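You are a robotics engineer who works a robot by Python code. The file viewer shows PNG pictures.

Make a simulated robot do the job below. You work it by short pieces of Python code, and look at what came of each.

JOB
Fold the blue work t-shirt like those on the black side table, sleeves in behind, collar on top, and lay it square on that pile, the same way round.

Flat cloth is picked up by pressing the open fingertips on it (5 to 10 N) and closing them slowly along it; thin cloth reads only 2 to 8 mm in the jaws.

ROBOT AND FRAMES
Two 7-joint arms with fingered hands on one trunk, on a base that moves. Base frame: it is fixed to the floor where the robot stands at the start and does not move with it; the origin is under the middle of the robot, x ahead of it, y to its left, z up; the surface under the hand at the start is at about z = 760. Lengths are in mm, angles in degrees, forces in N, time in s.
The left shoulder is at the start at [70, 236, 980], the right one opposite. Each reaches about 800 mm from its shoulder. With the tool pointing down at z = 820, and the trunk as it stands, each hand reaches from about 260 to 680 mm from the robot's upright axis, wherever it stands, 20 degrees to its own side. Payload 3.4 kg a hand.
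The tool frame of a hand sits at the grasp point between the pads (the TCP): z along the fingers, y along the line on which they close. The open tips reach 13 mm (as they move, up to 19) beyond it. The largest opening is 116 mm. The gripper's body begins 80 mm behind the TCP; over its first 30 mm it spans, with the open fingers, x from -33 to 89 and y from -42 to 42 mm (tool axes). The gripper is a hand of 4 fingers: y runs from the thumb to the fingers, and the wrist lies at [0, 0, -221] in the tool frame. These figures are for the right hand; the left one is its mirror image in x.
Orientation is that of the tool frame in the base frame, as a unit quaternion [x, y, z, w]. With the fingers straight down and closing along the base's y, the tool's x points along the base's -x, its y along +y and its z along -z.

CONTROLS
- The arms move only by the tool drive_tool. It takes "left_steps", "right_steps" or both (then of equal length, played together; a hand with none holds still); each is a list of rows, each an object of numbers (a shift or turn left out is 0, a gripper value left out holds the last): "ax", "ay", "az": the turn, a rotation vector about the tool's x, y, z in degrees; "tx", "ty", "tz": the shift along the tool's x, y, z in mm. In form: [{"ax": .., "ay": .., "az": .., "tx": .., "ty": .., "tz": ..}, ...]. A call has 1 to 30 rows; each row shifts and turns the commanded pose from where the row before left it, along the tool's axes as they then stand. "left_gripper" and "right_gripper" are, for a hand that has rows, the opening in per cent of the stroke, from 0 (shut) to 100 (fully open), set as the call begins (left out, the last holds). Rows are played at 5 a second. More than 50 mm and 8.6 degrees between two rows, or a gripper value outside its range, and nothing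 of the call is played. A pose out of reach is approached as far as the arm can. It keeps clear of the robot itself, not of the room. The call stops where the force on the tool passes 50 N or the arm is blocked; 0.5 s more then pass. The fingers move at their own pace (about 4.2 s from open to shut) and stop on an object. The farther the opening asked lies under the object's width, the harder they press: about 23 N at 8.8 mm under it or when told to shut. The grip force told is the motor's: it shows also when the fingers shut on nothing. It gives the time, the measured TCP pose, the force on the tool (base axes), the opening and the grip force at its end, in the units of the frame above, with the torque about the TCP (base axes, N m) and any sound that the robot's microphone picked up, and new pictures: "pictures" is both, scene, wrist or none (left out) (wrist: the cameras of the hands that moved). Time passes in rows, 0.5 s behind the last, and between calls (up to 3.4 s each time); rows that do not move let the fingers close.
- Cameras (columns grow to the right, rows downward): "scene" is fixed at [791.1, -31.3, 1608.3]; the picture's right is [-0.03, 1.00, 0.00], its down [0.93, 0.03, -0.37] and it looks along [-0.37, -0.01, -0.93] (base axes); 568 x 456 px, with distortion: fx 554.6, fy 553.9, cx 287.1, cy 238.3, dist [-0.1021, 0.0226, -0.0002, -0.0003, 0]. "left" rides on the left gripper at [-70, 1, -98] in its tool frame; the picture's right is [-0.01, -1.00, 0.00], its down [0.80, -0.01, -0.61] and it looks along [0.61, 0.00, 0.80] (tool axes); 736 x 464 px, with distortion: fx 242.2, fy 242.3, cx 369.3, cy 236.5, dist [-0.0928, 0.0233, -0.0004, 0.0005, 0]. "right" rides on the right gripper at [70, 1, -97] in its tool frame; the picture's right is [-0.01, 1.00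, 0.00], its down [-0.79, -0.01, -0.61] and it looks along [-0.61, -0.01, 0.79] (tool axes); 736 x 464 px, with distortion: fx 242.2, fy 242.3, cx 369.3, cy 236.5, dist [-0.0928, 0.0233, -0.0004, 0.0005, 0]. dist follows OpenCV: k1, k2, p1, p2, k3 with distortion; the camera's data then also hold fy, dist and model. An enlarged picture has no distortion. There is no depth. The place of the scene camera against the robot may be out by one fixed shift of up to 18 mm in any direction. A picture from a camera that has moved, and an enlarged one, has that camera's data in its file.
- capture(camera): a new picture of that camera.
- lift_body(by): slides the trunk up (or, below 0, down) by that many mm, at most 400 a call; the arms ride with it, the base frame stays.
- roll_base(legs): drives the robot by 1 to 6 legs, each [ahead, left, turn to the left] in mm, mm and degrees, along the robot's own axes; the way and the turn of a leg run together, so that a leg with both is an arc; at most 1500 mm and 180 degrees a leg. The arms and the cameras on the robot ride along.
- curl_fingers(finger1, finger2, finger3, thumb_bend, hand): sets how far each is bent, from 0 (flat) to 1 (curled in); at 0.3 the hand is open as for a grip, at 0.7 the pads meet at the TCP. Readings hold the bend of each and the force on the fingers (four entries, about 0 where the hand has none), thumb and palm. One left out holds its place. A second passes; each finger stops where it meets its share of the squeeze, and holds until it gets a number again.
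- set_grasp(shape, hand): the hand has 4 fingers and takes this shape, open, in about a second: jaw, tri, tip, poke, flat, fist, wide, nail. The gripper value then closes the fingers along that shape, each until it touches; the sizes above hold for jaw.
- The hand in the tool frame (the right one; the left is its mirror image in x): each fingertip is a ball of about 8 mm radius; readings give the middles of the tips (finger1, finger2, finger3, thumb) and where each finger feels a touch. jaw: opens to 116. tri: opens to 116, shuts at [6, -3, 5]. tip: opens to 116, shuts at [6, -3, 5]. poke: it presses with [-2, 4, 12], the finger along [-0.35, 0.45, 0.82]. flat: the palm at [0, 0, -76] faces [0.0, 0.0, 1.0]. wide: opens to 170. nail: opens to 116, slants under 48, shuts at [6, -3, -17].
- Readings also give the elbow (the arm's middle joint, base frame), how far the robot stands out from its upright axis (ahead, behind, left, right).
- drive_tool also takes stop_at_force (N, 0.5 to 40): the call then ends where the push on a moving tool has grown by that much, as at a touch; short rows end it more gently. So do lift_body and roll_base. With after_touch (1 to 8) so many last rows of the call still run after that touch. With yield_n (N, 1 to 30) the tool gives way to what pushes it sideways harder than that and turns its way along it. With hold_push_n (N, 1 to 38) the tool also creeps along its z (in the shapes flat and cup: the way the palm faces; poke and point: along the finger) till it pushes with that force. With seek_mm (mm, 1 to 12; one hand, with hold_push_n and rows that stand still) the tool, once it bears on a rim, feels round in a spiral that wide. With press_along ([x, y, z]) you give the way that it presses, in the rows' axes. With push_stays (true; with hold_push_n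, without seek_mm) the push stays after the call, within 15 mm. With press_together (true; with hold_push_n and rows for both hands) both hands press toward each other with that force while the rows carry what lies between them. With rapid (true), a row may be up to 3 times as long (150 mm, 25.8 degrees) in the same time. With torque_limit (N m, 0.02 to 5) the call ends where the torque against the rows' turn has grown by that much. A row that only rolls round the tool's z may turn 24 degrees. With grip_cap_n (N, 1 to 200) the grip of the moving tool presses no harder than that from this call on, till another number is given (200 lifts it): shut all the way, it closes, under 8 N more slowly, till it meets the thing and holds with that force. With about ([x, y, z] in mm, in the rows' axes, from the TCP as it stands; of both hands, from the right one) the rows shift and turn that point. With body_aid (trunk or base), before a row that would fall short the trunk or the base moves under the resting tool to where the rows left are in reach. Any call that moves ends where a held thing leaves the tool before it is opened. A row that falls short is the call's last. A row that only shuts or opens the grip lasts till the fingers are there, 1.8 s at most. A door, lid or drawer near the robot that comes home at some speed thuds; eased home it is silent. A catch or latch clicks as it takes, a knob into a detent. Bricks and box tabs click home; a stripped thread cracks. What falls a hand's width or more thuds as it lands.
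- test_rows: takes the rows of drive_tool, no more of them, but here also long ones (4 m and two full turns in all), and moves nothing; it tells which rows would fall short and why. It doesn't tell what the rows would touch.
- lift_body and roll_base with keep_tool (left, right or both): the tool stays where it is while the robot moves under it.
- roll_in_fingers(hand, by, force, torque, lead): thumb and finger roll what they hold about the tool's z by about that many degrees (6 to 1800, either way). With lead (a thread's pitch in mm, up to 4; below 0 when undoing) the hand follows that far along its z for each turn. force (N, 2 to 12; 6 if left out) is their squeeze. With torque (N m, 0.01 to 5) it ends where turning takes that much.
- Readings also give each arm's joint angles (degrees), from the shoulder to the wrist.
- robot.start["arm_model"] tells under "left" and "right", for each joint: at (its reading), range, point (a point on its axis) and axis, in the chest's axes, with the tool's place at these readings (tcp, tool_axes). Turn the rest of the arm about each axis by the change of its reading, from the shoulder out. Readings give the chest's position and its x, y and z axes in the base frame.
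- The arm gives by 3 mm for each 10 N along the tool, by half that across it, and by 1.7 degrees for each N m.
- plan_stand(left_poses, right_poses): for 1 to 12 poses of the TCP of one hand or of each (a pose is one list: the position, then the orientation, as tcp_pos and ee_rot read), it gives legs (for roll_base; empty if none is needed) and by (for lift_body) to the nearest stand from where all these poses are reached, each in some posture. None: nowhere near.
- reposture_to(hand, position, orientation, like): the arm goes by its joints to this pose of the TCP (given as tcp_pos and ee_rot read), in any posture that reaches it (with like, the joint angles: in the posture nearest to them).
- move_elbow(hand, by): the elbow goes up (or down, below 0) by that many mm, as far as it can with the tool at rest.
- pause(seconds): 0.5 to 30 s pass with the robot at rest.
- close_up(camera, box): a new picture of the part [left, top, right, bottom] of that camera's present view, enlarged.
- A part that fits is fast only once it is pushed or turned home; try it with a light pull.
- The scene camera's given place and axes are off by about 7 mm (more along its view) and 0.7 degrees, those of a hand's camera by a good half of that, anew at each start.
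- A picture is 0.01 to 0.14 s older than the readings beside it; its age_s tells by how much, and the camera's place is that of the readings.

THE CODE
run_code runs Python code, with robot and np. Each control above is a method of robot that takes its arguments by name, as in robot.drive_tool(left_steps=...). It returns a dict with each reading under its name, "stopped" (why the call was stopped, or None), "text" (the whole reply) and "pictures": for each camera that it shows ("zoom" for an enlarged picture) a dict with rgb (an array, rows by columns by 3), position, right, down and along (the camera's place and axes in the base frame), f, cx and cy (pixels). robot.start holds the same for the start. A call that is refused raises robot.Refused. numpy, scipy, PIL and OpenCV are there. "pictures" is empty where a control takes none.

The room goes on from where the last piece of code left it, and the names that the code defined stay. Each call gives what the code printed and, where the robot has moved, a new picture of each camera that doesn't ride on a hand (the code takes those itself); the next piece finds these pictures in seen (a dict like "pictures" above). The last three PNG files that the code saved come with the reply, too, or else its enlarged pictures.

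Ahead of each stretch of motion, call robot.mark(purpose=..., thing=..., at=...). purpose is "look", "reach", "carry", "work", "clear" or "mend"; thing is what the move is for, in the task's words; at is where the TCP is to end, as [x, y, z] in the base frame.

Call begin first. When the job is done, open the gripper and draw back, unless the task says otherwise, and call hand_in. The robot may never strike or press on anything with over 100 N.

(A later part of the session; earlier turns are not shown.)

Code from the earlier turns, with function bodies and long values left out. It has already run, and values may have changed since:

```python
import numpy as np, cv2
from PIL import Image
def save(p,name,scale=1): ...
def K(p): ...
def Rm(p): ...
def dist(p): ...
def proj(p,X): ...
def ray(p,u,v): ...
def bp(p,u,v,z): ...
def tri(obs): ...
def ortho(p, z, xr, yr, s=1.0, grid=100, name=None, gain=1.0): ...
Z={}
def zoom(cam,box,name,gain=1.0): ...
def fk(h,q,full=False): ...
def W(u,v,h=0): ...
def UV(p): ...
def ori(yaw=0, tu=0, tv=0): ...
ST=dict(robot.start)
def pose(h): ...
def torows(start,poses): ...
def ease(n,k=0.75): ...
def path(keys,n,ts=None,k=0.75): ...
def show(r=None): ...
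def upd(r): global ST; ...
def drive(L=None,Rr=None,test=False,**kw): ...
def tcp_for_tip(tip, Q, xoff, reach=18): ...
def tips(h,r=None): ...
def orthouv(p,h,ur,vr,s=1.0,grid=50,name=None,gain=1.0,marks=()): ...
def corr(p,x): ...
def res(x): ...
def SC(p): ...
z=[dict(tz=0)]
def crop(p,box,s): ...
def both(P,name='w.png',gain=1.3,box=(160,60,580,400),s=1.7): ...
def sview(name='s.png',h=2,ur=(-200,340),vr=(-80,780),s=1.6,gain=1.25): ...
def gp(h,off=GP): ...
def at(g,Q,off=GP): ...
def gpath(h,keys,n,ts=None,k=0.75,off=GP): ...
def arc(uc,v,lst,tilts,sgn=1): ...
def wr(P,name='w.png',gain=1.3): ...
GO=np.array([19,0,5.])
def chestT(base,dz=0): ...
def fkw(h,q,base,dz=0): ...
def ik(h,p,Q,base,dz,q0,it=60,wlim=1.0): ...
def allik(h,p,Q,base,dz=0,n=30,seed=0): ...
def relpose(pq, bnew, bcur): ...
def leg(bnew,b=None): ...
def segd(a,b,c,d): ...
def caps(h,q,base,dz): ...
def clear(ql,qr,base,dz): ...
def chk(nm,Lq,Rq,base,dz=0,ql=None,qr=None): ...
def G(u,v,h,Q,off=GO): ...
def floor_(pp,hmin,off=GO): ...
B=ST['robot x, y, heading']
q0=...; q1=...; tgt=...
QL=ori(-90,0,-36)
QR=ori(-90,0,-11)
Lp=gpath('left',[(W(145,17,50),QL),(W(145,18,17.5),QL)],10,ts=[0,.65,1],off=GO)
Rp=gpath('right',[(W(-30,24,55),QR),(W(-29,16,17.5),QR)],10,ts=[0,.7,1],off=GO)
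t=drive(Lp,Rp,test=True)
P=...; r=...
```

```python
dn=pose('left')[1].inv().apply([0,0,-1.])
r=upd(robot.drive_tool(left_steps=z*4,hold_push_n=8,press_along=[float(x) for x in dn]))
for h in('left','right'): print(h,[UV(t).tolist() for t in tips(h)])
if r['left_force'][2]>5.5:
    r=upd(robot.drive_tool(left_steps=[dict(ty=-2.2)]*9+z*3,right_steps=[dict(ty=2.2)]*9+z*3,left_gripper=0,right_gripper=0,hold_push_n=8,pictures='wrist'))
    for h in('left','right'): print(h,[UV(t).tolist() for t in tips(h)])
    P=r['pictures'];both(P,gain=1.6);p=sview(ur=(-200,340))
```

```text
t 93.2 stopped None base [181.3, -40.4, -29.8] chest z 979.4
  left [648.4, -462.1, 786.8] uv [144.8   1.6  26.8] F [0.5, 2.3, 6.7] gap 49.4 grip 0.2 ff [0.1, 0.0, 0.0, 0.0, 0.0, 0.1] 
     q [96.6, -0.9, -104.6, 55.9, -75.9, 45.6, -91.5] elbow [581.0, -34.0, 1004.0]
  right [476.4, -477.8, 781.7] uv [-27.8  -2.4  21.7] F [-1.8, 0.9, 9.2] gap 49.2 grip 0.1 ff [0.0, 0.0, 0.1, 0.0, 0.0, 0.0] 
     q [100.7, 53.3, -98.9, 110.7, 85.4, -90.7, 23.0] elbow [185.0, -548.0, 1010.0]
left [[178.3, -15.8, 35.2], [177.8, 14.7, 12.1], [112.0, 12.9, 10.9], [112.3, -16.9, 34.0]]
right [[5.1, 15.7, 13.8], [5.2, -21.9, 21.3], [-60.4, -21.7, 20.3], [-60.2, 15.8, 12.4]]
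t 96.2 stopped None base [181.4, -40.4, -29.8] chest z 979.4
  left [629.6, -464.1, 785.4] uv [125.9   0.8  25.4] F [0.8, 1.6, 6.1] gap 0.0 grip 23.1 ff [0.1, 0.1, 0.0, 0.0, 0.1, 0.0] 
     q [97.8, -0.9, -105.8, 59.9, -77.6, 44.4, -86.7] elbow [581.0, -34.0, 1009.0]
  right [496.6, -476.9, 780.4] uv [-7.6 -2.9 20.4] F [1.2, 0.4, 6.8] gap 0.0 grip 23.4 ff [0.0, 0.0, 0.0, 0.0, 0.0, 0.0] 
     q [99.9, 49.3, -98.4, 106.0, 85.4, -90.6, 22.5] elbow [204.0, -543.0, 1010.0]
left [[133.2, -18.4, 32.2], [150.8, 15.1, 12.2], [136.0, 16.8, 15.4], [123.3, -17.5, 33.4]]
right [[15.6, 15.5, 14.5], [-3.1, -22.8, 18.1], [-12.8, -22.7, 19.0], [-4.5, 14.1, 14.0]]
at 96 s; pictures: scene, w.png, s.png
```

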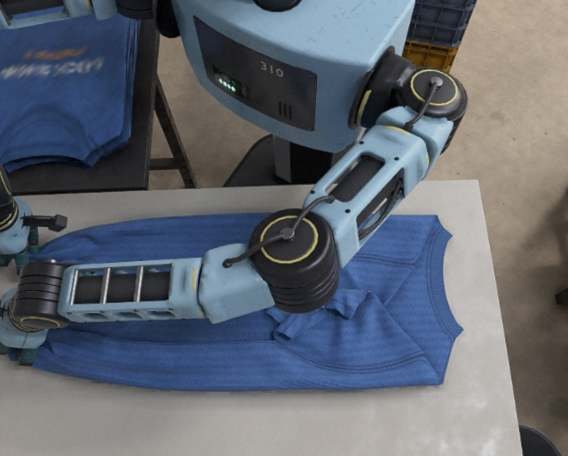

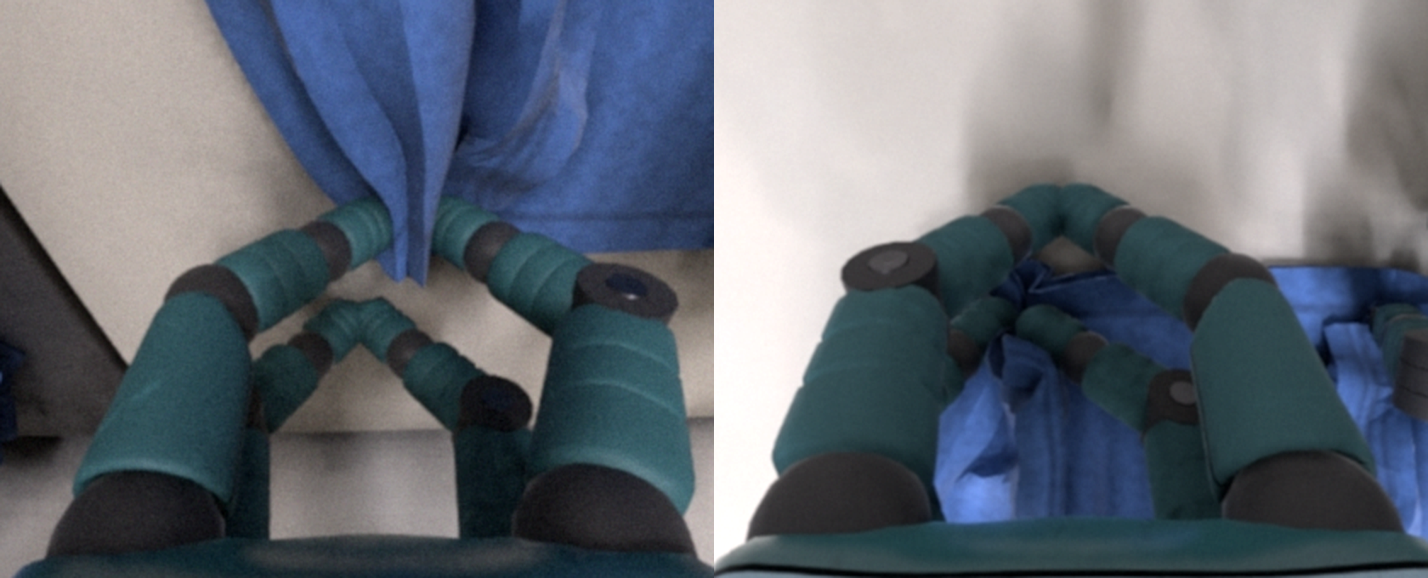

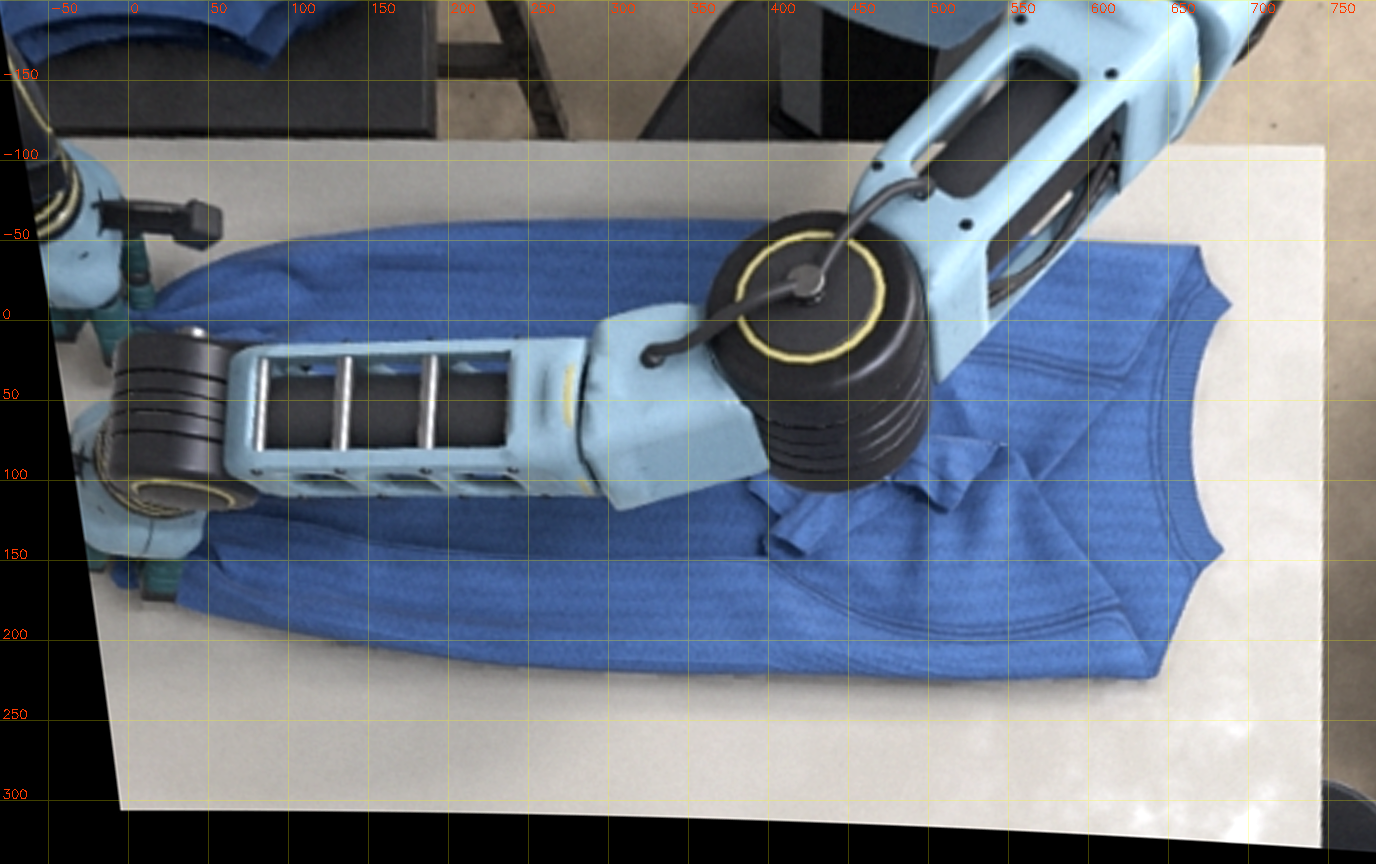

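```python
show()
for h in('left','right'): print(h,[UV(t).tolist() for t in tips(h)])
Z['rg']=zoom('right',[300,90,500,270],'z1.png',1.7)
Z['lg']=zoom('left',[260,170,460,350],'z2.png',1.9)
```

```text
t 96.2 stopped None base [181.4, -40.4, -29.8] chest z 979.4
  left [629.6, -464.1, 785.4] uv [125.9   0.8  25.4] F [0.8, 1.6, 6.1] gap 0.0 grip 23.1 ff [0.1, 0.1, 0.0, 0.0, 0.1, 0.0] 
     q [97.8, -0.9, -105.8, 59.9, -77.6, 44.4, -86.7] elbow [581.0, -34.0, 1009.0]
  right [496.6, -476.9, 780.4] uv [-7.6 -2.9 20.4] F [1.2, 0.4, 6.8] gap 0.0 grip 23.4 ff [0.0, 0.0, 0.0, 0.0, 0.0, 0.0] 
     q [99.9, 49.3, -98.4, 106.0, 85.4, -90.6, 22.5] elbow [204.0, -543.0, 1010.0]
left [[133.2, -18.4, 32.2], [150.8, 15.1, 12.2], [136.0, 16.8, 15.4], [123.3, -17.5, 33.4]]
right [[15.6, 15.5, 14.5], [-3.1, -22.8, 18.1], [-12.8, -22.7, 19.0], [-4.5, 14.1, 14.0]]
z1.png (461, 736, 3) {'position': array([ 489.4, -390.3,  862.8]), 'right': array([0.9978, 0.0627, 0.0193]), 'down': array([ 0.0274, -0.6652,  0.7462]), 'along': array([ 0.0597, -0.744 , -0.6654]), 'f': 589.5, 'cx': 287.7, 'cy': 376.8, 'age_s': 0.032}
z2.png (461, 736, 3) {'position': array([ 629.5, -463.4,  905.6]), 'right': array([-0.997 , -0.0773, -0.0039]), 'down': array([-0.0775,  0.9967,  0.0237]), 'along': array([ 0.002 ,  0.0239, -0.9997]), 'f': 599.3, 'cx': 392.7, 'cy': 168.5, 'age_s': 0.046}
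at 96 s; pictures: z1.png, z2.png
```

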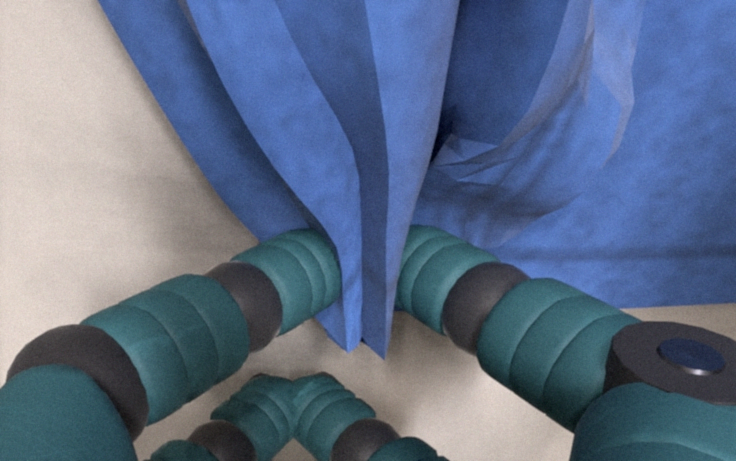

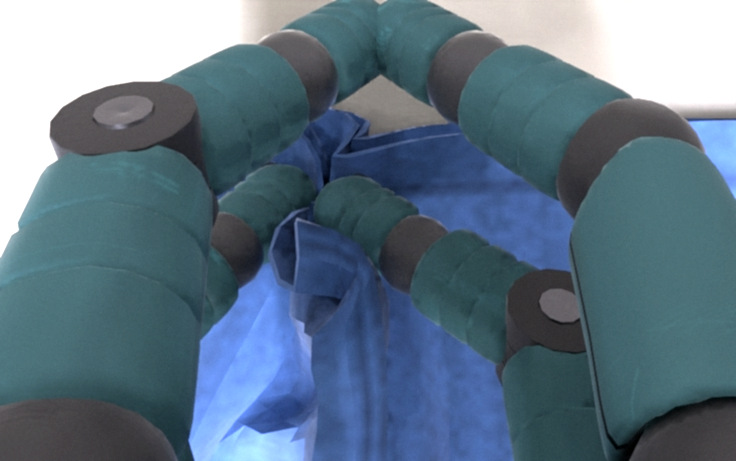

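```python
def gmid(h):
    t_=np.array(ST[h+'_fingertips']);s_=t_[t_[:,0]>0];return s_.mean(0)
OL,OR_=gmid('left'),gmid('right');print(OL,OR_)
gl,gr=UV(gp('left',OL)),UV(gp('right',OR_));print(gl,gr)
Lp=gpath('left',[(W(gl[0]+0,gl[1]+18,40),ori(-90,0,-38)),(W(gl[0]+2,gl[1]+62,82),ori(-90,0,-41))],8,off=OL,k=0.5)
Rp=gpath('right',[(W(gr[0]+1,gr[1]+18,40),ori(-90,0,-12)),(W(gr[0]+3,gr[1]+62,82),ori(-90,0,-14))],8,off=OR_,k=0.5)
t=drive(Lp,Rp,test=True)
if t['text'].startswith('every'):
    robot.mark(purpose='work',thing='blue work t-shirt: fold the hem up to the shoulders',at=[float(x) for x in W(160,600,40).round()])
    r=drive(Lp,Rp,pictures='wrist');P=r['pictures'];wr(P,gain=1.5);p=sview(ur=(-200,340))
    for h in('left','right'): print(h,[UV(t).tolist() for t in tips(h)])
```

```text
[19.1  17.4   0.65] [18.5  13.15  2.9 ]
[143.4  15.9  13.8] [ 5.5 14.8 14.3]
every row is in reach
left fingertips at the last pose, as now bent (base frame): [[635.0, -420.0, 860.0], [651.0, -388.0, 838.0], [636.0, -386.0, 841.0], [626.0, -420.0, 861.0]]
right fingertips at the last pose, as now bent (base frame): [[518.0, -396.0, 838.0], [501.0, -435.0, 845.0], [492.0, -435.0, 846.0], [498.0, -398.0, 838.0]]
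t 98.3 stopped None base [181.3, -40.4, -29.8] chest z 979.3
  left [626.8, -401.5, 852.6] uv [127.4  63.5  92.6] F [0.3, 0.2, 1.3] gap 0.0 grip 22.6 ff [0.1, 0.0, 0.1, 0.0, 0.0, 0.0] 
     q [107.5, 17.3, -104.6, 85.6, -80.7, 42.3, -77.2] elbow [613.0, 48.0, 1053.0]
  right [496.3, -414.4, 846.4] uv [-3.7 59.5 86.4] F [-0.6, 0.2, -1.0] gap 0.0 grip 23.4 ff [0.0, 0.0, 0.0, 0.1, 0.0, 0.1] 
     q [105.8, 40.4, -93.0, 108.5, 92.3, -101.6, 33.2] elbow [239.0, -525.0, 1040.0]
left [[134.7, 44.8, 100.8], [152.1, 76.6, 77.9], [136.4, 78.2, 80.8], [124.9, 45.9, 102.1]]
right [[19.5, 77.2, 78.8], [0.6, 39.5, 85.0], [-9.1, 39.7, 86.3], [-1.2, 75.9, 79.9]]
at 98 s; pictures: scene, w.png, s.png
```

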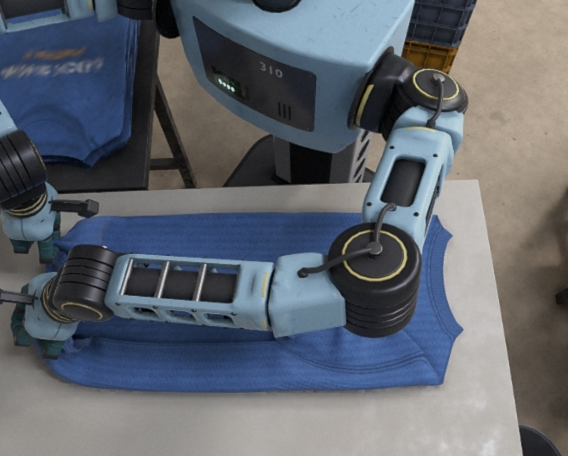

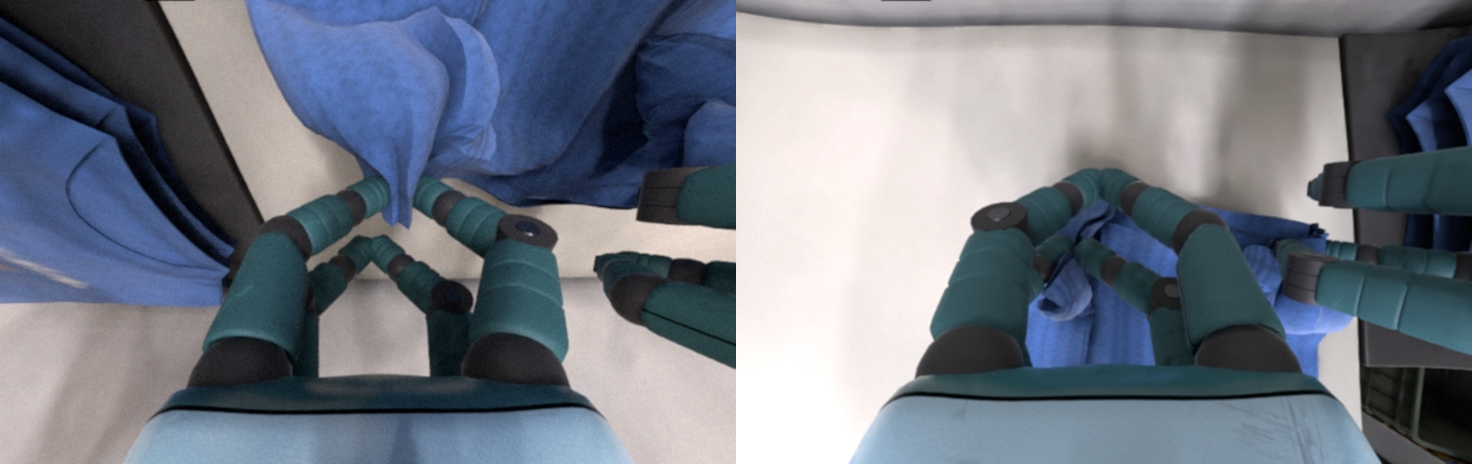

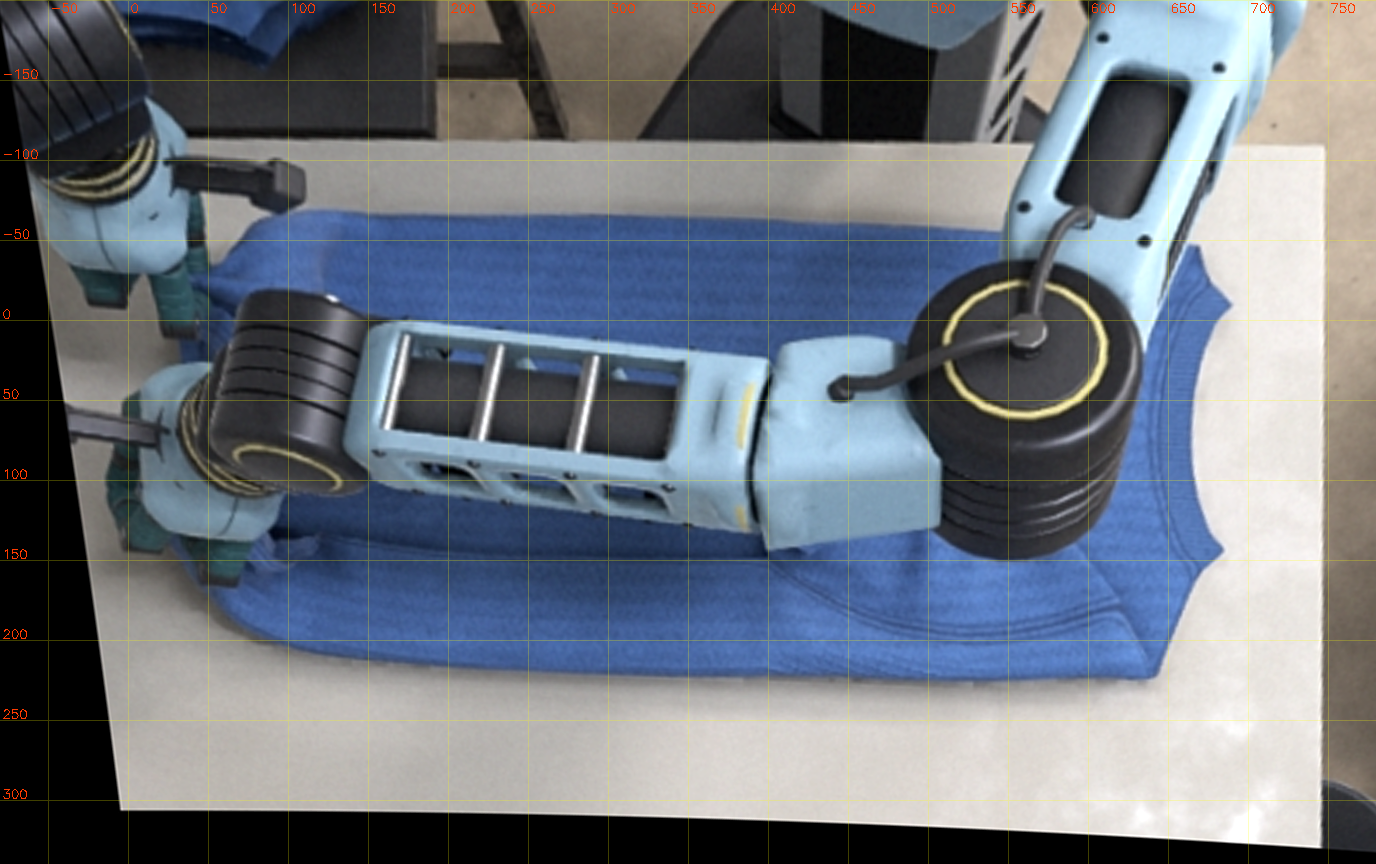

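```python
OL,OR_=gmid('left'),gmid('right')
gl,gr=UV(gp('left',OL)),UV(gp('right',OR_));print(gl,gr)
Lp=gpath('left',[(W(147,205,192),ori(-90,0,-49)),(W(149,365,240),ori(-90,0,-56))],17,off=OL,k=0.5)
Rp=gpath('right',[(W(11,205,192),ori(-90,0,-14)),(W(13,365,240),ori(-90,0,-14))],17,off=OR_,k=0.5)
t=drive(Lp,Rp,test=True)
if t['text'].startswith('every'):
    r=drive(Lp,Rp,pictures='wrist');P=r['pictures'];wr(P,gain=1.5);p=sview(ur=(-200,340))
    for h in('left','right'): print(h,[UV(t).tolist() for t in tips(h)])
```

```text
[144.3  77.4  79.4] [ 9.2 76.6 79.3]
every row is in reach
left fingertips at the last pose, as now bent (base frame): [[621.0, -124.0, 1027.0], [637.0, -100.0, 997.0], [621.0, -97.0, 999.0], [612.0, -124.0, 1027.0]]
right fingertips at the last pose, as now bent (base frame): [[500.0, -107.0, 998.0], [484.0, -146.0, 1004.0], [475.0, -146.0, 1005.0], [480.0, -110.0, 998.0]]
t 103.1 stopped None base [181.3, -40.4, -29.8] chest z 980.2
  left [613.0, -108.5, 1014.5] uv [133.6 356.7 254.5] F [0.2, 1.2, 1.7] gap 0.0 grip 22.8 ff [0.0, 0.0, 0.0, 0.0, 0.1, 0.0] 
     q [123.0, 85.3, -88.9, 131.4, -59.0, 56.9, -95.3] elbow [532.0, 342.0, 1008.0]
  right [478.7, -126.0, 1004.9] uv [ -1.6 348.4 244.9] F [-0.2, -0.4, -0.9] gap 0.0 grip 23.3 ff [0.0, 0.0, 0.1, 0.0, 0.0, 0.0] 
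     q [137.8, -4.6, -87.2, 83.5, 129.4, -105.0, 55.6] elbow [308.0, -327.0, 1182.0]
left [[140.8, 341.0, 267.4], [158.3, 365.4, 236.8], [142.6, 367.7, 239.2], [131.0, 342.3, 268.4]]
right [[21.6, 366.4, 237.7], [2.9, 328.4, 243.7], [-6.8, 328.6, 244.8], [0.9, 364.8, 238.4]]
at 103 s; pictures: scene, w.png, s.png
```

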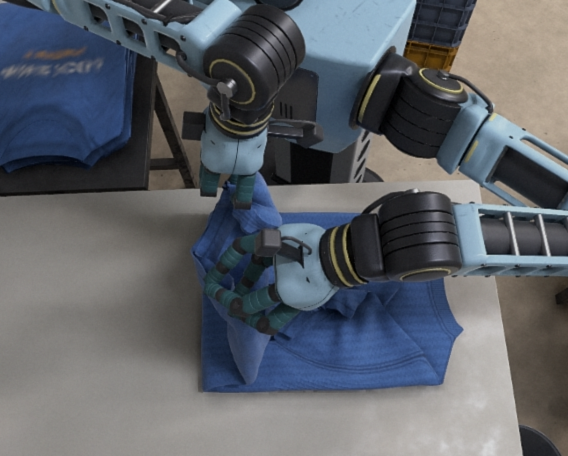

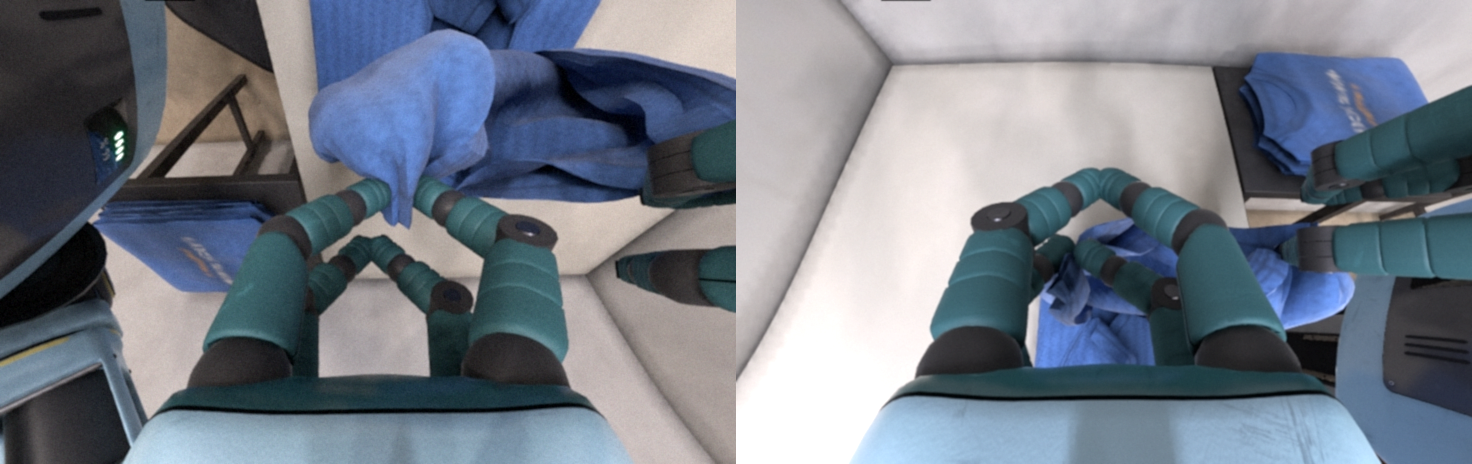

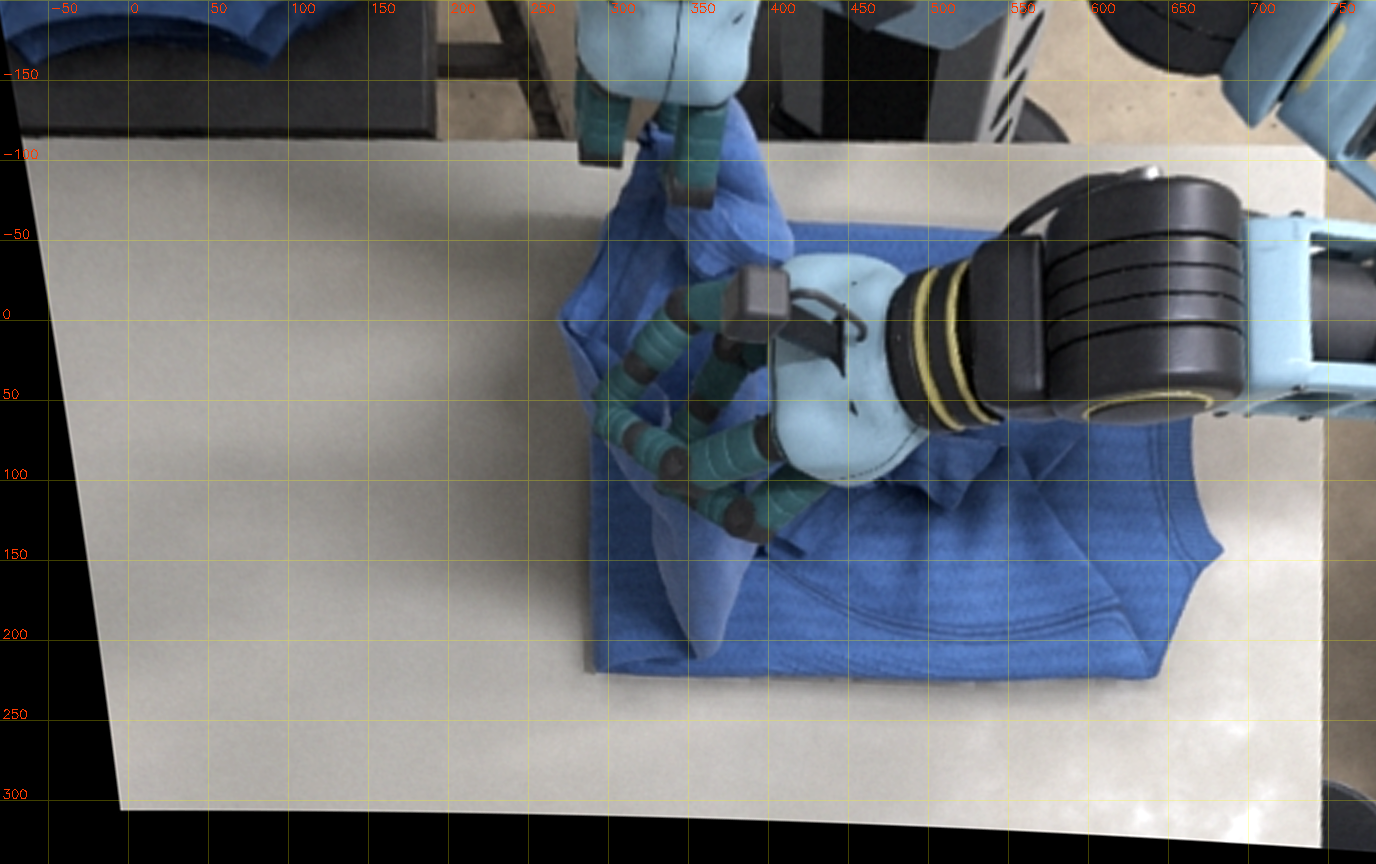

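```python
P3=dict(P)
Z['l_pile3']=zoom('left',[480,30,720,200],'z1.png',1.2)
Z['r_pile3']=zoom('right',[80,180,300,310],'z2.png',1.8)
ims=[orthouv(Z['l_pile3'],h_,(-560,-110),(-190,230),1.5,gain=1.2) for h_ in (55,45)]
Image.fromarray(np.hstack(ims)).save('a.png')
```

```text
z1.png (461, 736, 3) {'position': array([ 611.6,  -66.2, 1126.9]), 'right': array([-0.9974, -0.071 ,  0.0129]), 'down': array([-0.0713,  0.9429, -0.3252]), 'along': array([ 0.0108, -0.3253, -0.9456]), 'f': 588.7, 'cx': -234.4, 'cy': 551.1, 'age_s': 0.035}
z2.png (461, 736, 3) {'position': array([ 472.3,  -34.8, 1082.4]), 'right': array([0.998 , 0.063 , 0.0065]), 'down': array([ 0.0342, -0.6214,  0.7828]), 'along': array([ 0.0534, -0.781 , -0.6223]), 'f': 714.4, 'cx': 942.0, 'cy': 202.0, 'age_s': 0.02}
at 103 s; pictures: z1.png, z2.png, a.png
```

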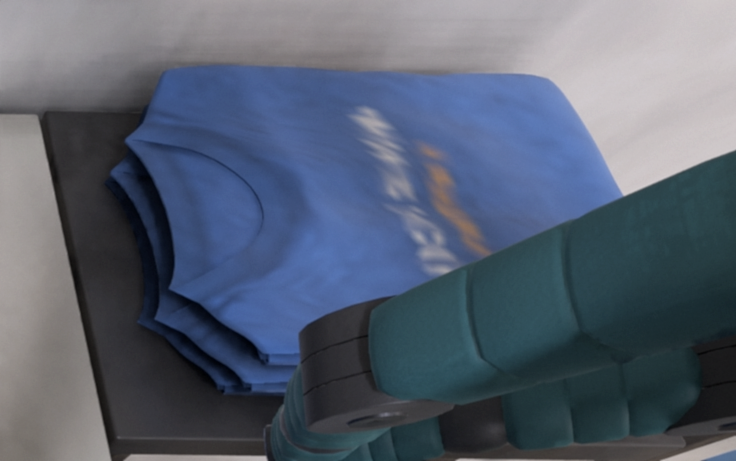

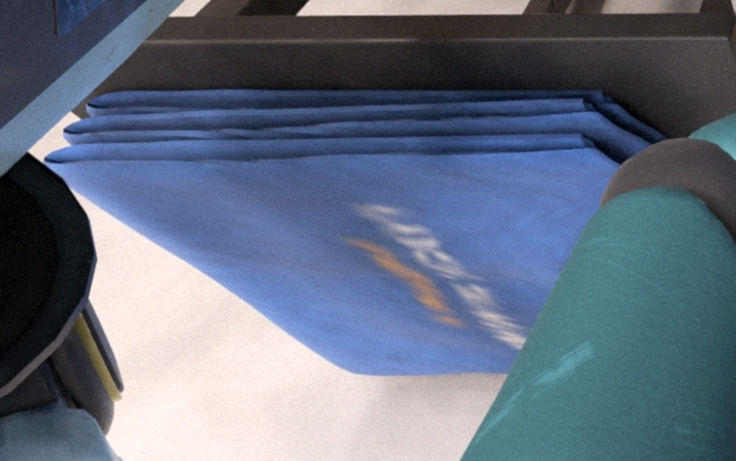

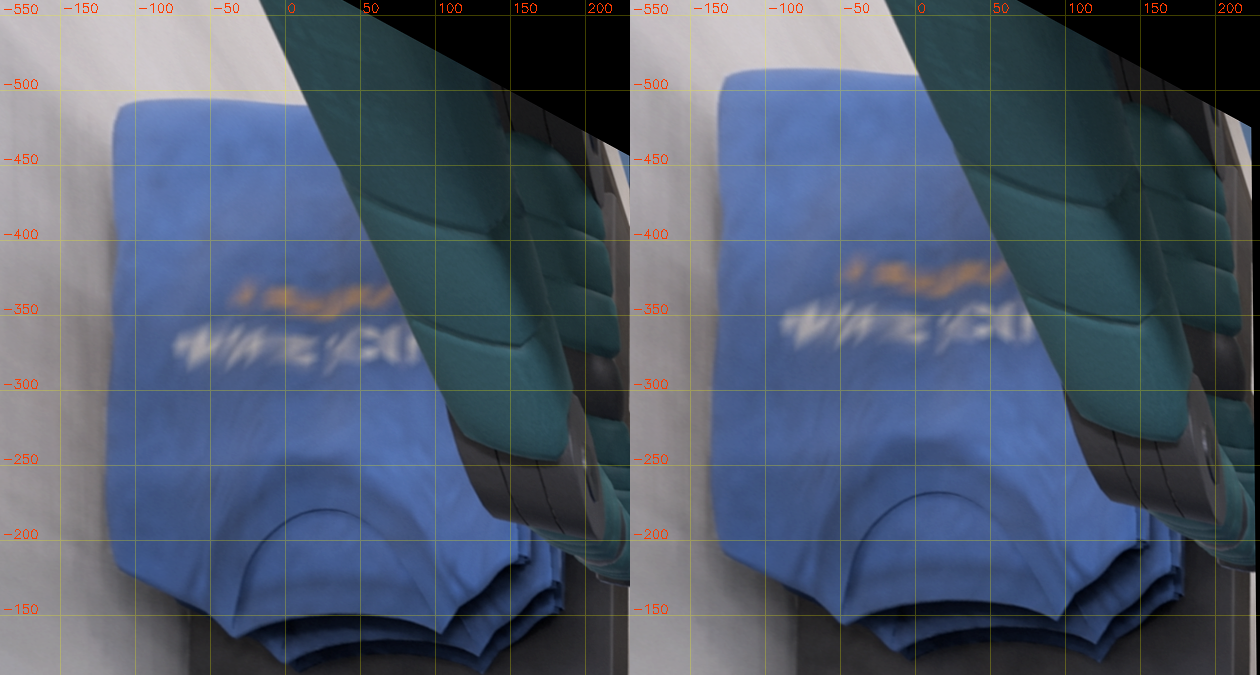

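```python
print('fold corner',[(UV(a),np.round(b,1)) for a,b in [tri([(Z['r_pile3'],44,160),(Z['l_pile2'],414,376)])]])
print('far fold corner',[(UV(a),np.round(b,1)) for a,b in [tri([(Z['r_pile3'],350,372),(Z['l_pile3'],545,78)])]])
print('shoulder',[(UV(a),np.round(b,1)) for a,b in [tri([(Z['r_pile3'],594,147),(Z['l_pile3'],262,353)])]])
B3=(150,62,-7)
ql,qr=ST['left_joint angles'],ST['right_joint angles']
B=ST['robot x, y, heading']
for s_ in (0.33,0.66,1):
    b_=np.array(B)+(np.array(B3)-B)*s_
    ql,qr=chk('roll',pose('left'),pose('right'),b_,0,ql,qr)
a_,b_=chk('end',at(W(152,610,40),ori(-90,0,-60),OL),at(W(16,610,40),ori(-90,0,-14),OR_),B3,0,ql,qr)
a_,b_=chk('brush',at(W(175,665,30),ori(-90,0,-45),OL),at(W(-5,665,30),ori(-90,0,2),OR_),B3,0,a_,b_)
print(leg(B3))
```

```text
fold corner [(array([-512.2,  138.7,   46.8]), array([0.8, 0.8]))]
far fold corner [(array([-509.3, -127.9,   48.1]), array([4.1, 4.1]))]
shoulder [(array([-195. ,  148.7,   48.5]), array([1.1, 1.1]))]
roll L [ 97  64 -67 121 -69  57 -92] 0 R [ 135    8  -90   92  128 -106   58] 0 arms/wall/chest (52, 251, 134)
roll L [ 95  43 -67 108 -74  57 -93] 0 R [ 136   21  -94  100  128 -107   60] 0 arms/wall/chest (52, 248, 146)
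roll L [ 96  24 -69  93 -75  57 -99] 0 R [ 139   36  -98  108  127 -110   60] 0 arms/wall/chest (52, 247, 155)
end L [  22   63  -23  119  -69   59 -139] 0 R [110 -12 -97  91 110 -93  88] 0 arms/wall/chest (50, 411, 109)
brush L [  35   67  -30  114  -73   71 -136] 0 R [102  -9 -92  97 102 -82  94] 0 arms/wall/chest (91, 411, 89)
[-62.4, 87.9, 22.8]
at 103 s; pictures: none, as the robot has not moved
```

```python
r=upd(robot.roll_base(legs=[leg(B3)],keep_tool='both'))
print(r['text'][:150])
for h in('left','right'): print(h,[UV(t).tolist() for t in tips(h)])
OL,OR_=gmid('left'),gmid('right')
Lp=gpath('left',[(W(151,470,200),ori(-90,0,-59)),(W(152,570,95),ori(-90,0,-61))],13,off=OL,k=0.6)
Rp=gpath('right',[(W(15,465,200),ori(-90,0,-16)),(W(16,560,95),ori(-90,0,-20))],13,off=OR_,k=0.6)
t=drive(Lp,Rp,test=True)
p=sview(ur=(-200,340))
```

```text
t 107.1 stopped None base [149.4, 62.3, -7.0] chest z 980.6
  left [612.7, -109.2, 1014.4] uv [133.2 356.1 254.4] F [-0.8, 2.5, 1.6] gap 0.0 grip 22.8 ff [0.0, 0.1, 0.0, 0.1, 0.1, 0.0] 
     q [113.1, 27.0, -90.0, 93.6, -55.5, 44.0, -105.7] elbow [495.0, 357.0, 1081.0]
  right [478.8, -126.6, 1005.0] uv [ -1.5 347.8 245. ] F [-0.1, -0.4, -1.0] gap 0.0 grip 22.8 ff [0.0, 0.0, 0.0, 0.0, 0.1, 0.0] 
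     q [138.1, 35.8, -96.3, 108.6, 126.8, -111.1, 61.1] elbow [337.0, -337.0, 1156.0]
time_s: 107.1
left_tcp_pos: [612.7, -109.2, 1014.4]
left_ee_rot: [0.602, 0.645, -0.322, 0.344]
left_force: [-0.8, 2.5, 1.6]
left_wrist_torque: [0.01, 
left [[140.4, 340.3, 267.3], [158.0, 364.8, 236.9], [142.3, 367.1, 239.2], [130.6, 341.6, 268.2]]
right [[21.5, 365.8, 237.6], [3.0, 327.8, 243.8], [-6.7, 327.9, 244.9], [0.8, 364.2, 238.4]]
every row is in reach
left fingertips at the last pose, as now bent (base frame): [[608.0, 83.0, 886.0], [625.0, 105.0, 854.0], [609.0, 108.0, 856.0], [599.0, 84.0, 886.0]]
right fingertips at the last pose, as now bent (base frame): [[492.0, 89.0, 855.0], [476.0, 51.0, 865.0], [467.0, 51.0, 866.0], [471.0, 86.0, 855.0]]
at 107 s; pictures: scene, s.png
```

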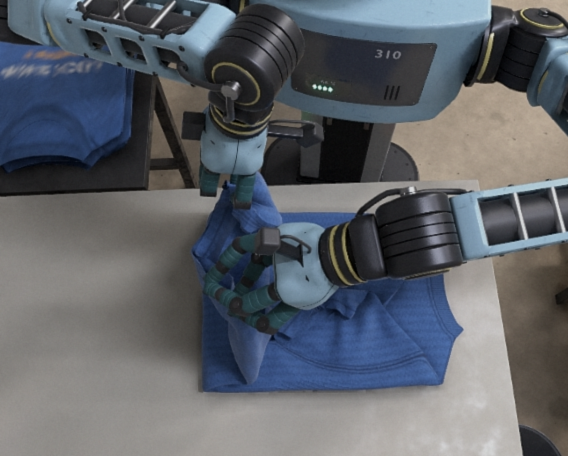

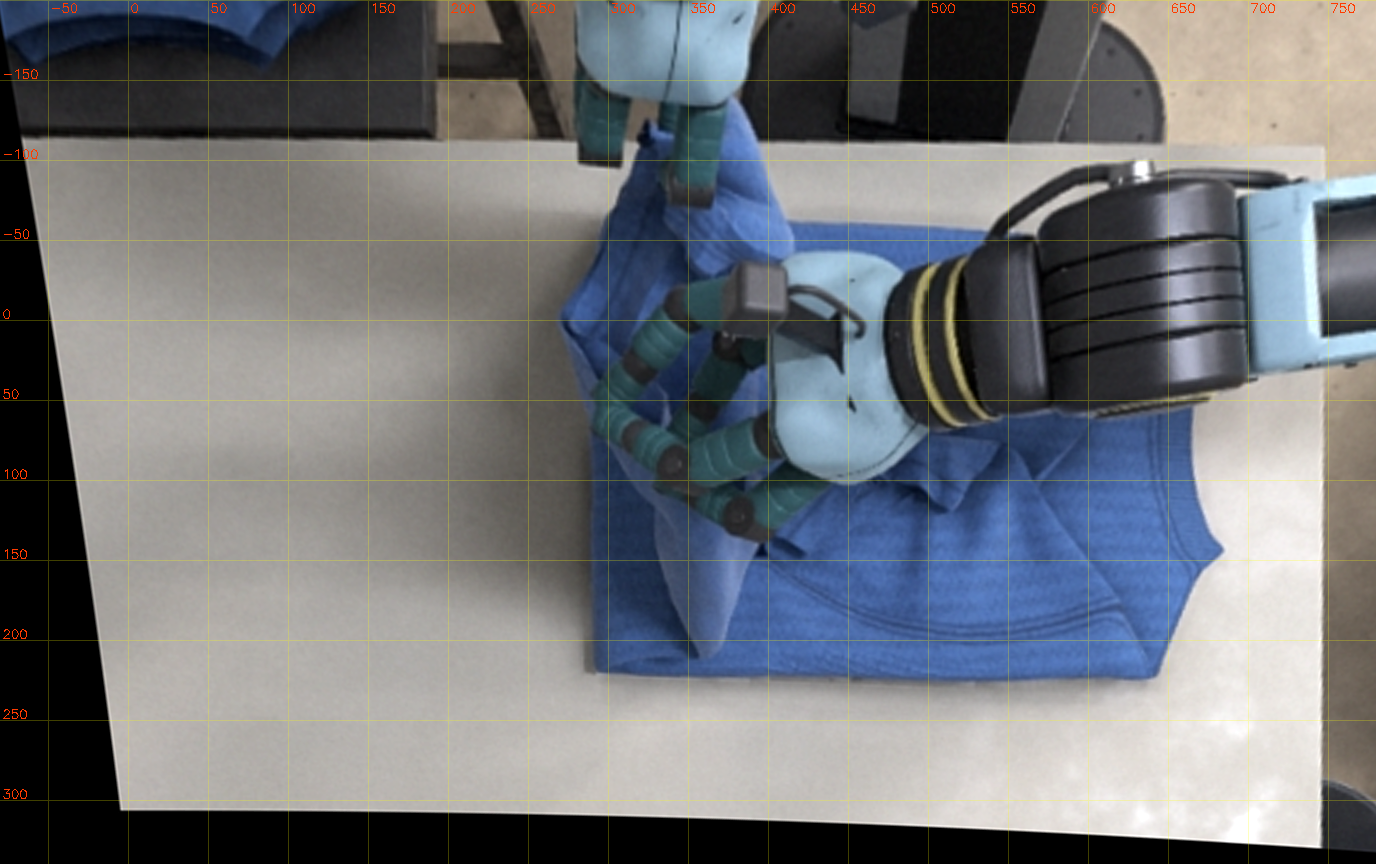

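```python
if t['text'].startswith('every'):
    r=drive(Lp,Rp,pictures='wrist');P=r['pictures'];wr(P,gain=1.3);p=sview(ur=(-200,340),vr=(200,780),s=2)
    for h in('left','right'): print(h,[UV(t).tolist() for t in tips(h)])
```

```text
t 110.4 stopped None base [149.4, 62.2, -7.0] chest z 980.9
  left [600.7, 97.6, 872.1] uv [135.3 563.2 112.1] F [-0.9, 2.3, 2.2] gap 0.0 grip 22.7 ff [0.0, 0.1, 0.0, 0.0, 0.0, 0.1] 
     q [90.4, 71.9, -90.4, 120.5, -47.2, 41.3, -141.1] elbow [390.0, 523.0, 982.0]
  right [470.7, 70.6, 863.6] uv [  3.8 545.1 103.6] F [-0.6, -0.7, -0.5] gap 0.0 grip 22.9 ff [0.0, 0.0, 0.1, 0.0, 0.0, 0.0] 
     q [129.5, -7.1, -103.1, 94.6, 126.1, -92.3, 80.7] elbow [409.0, -146.0, 1146.0]
left [[142.5, 548.6, 126.3], [160.1, 570.4, 93.9], [144.4, 572.9, 96.0], [132.7, 550.0, 127.1]]
right [[27.1, 562.0, 94.5], [8.1, 525.1, 104.4], [-1.6, 525.4, 105.5], [6.4, 560.7, 95.4]]
at 111 s; pictures: scene, w.png, s.png
```

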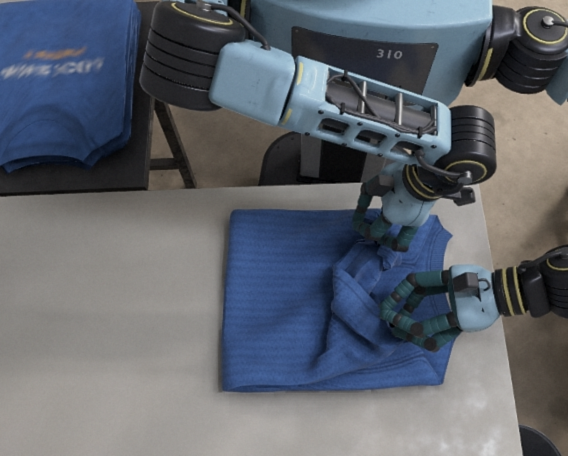

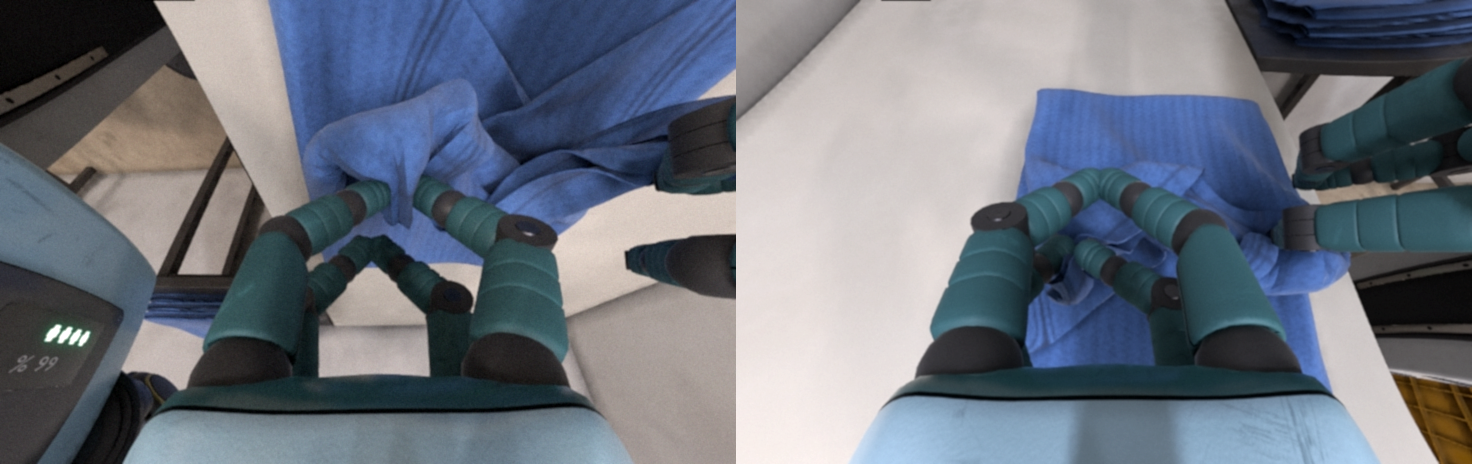

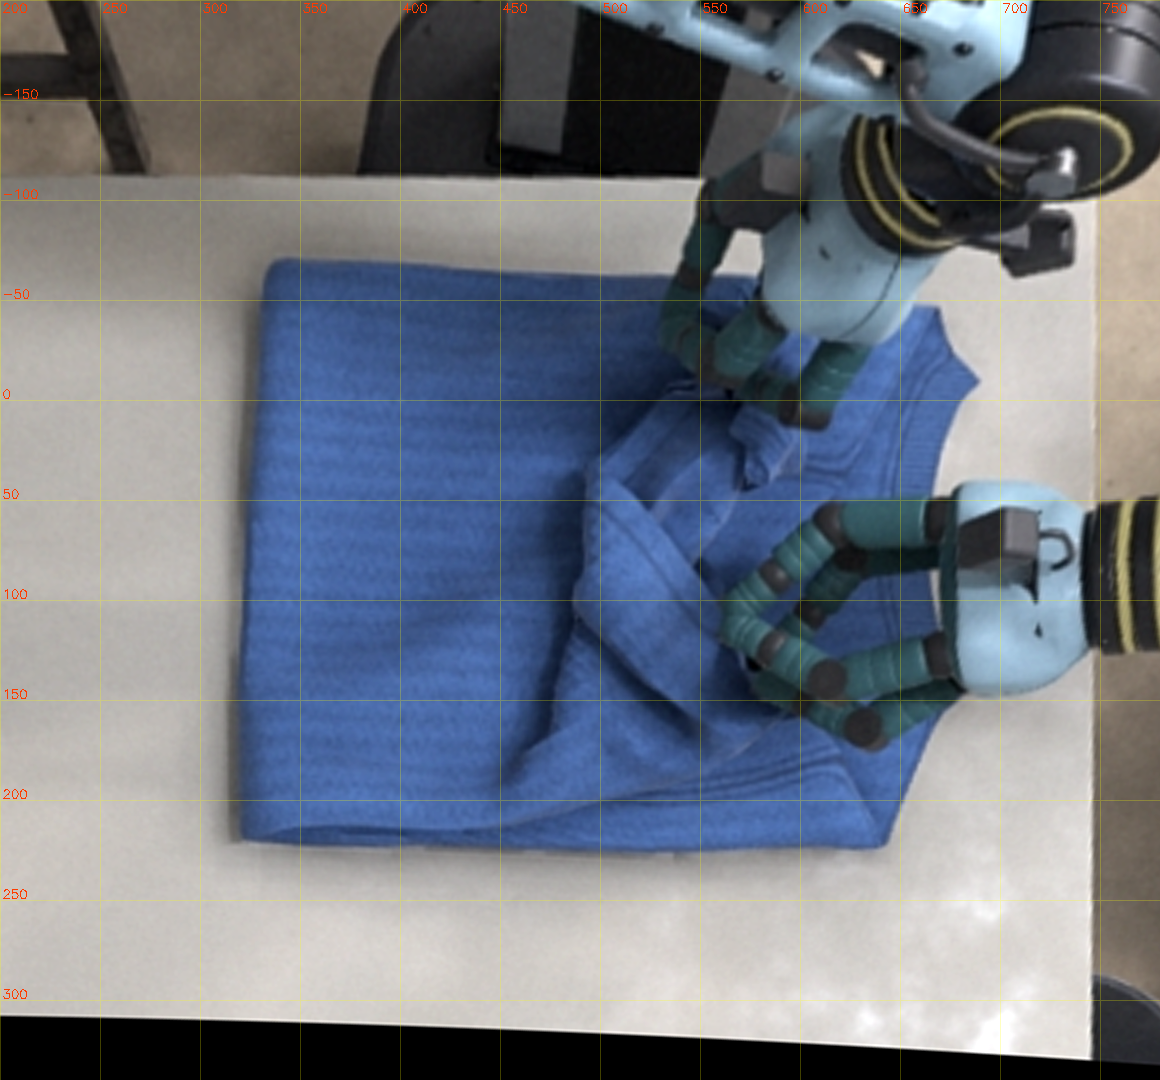

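```python
Z['sg']=zoom('scene',[290,180,470,410],'z1.png',1.5)
Z['lg']=zoom('left',[260,100,620,360],'z2.png',1.3)
Z['rg']=zoom('right',[280,40,736,300],'z3.png',1.5)
```

```text
z1.png (453, 568, 3) {'position': array([ 791.1,  -31.3, 1608.3]), 'right': array([-0.0314,  0.9995,  0.    ]), 'down': array([ 0.9283,  0.0292, -0.3706]), 'along': array([-0.3704, -0.0116, -0.9288]), 'f': 1070.4, 'cx': 100.7, 'cy': 114.1, 'age_s': 0.1}
z2.png (461, 736, 3) {'position': array([598.3, 148.5, 980.6]), 'right': array([-0.9976, -0.0675,  0.0073]), 'down': array([-0.0648,  0.9144, -0.3994]), 'along': array([ 0.0203, -0.399 , -0.9167]), 'f': 391.4, 'cx': 238.4, 'cy': 241.5, 'age_s': 0.039}
z3.png (461, 736, 3) {'position': array([464.6, 169.2, 931.2]), 'right': array([0.9985, 0.0548, 0.0051]), 'down': array([ 0.0252, -0.5378,  0.8427]), 'along': array([ 0.049 , -0.8413, -0.5384]), 'f': 361.9, 'cx': 142.8, 'cy': 337.2, 'age_s': 0.024}
at 111 s; pictures: z1.png, z2.png, z3.png
```

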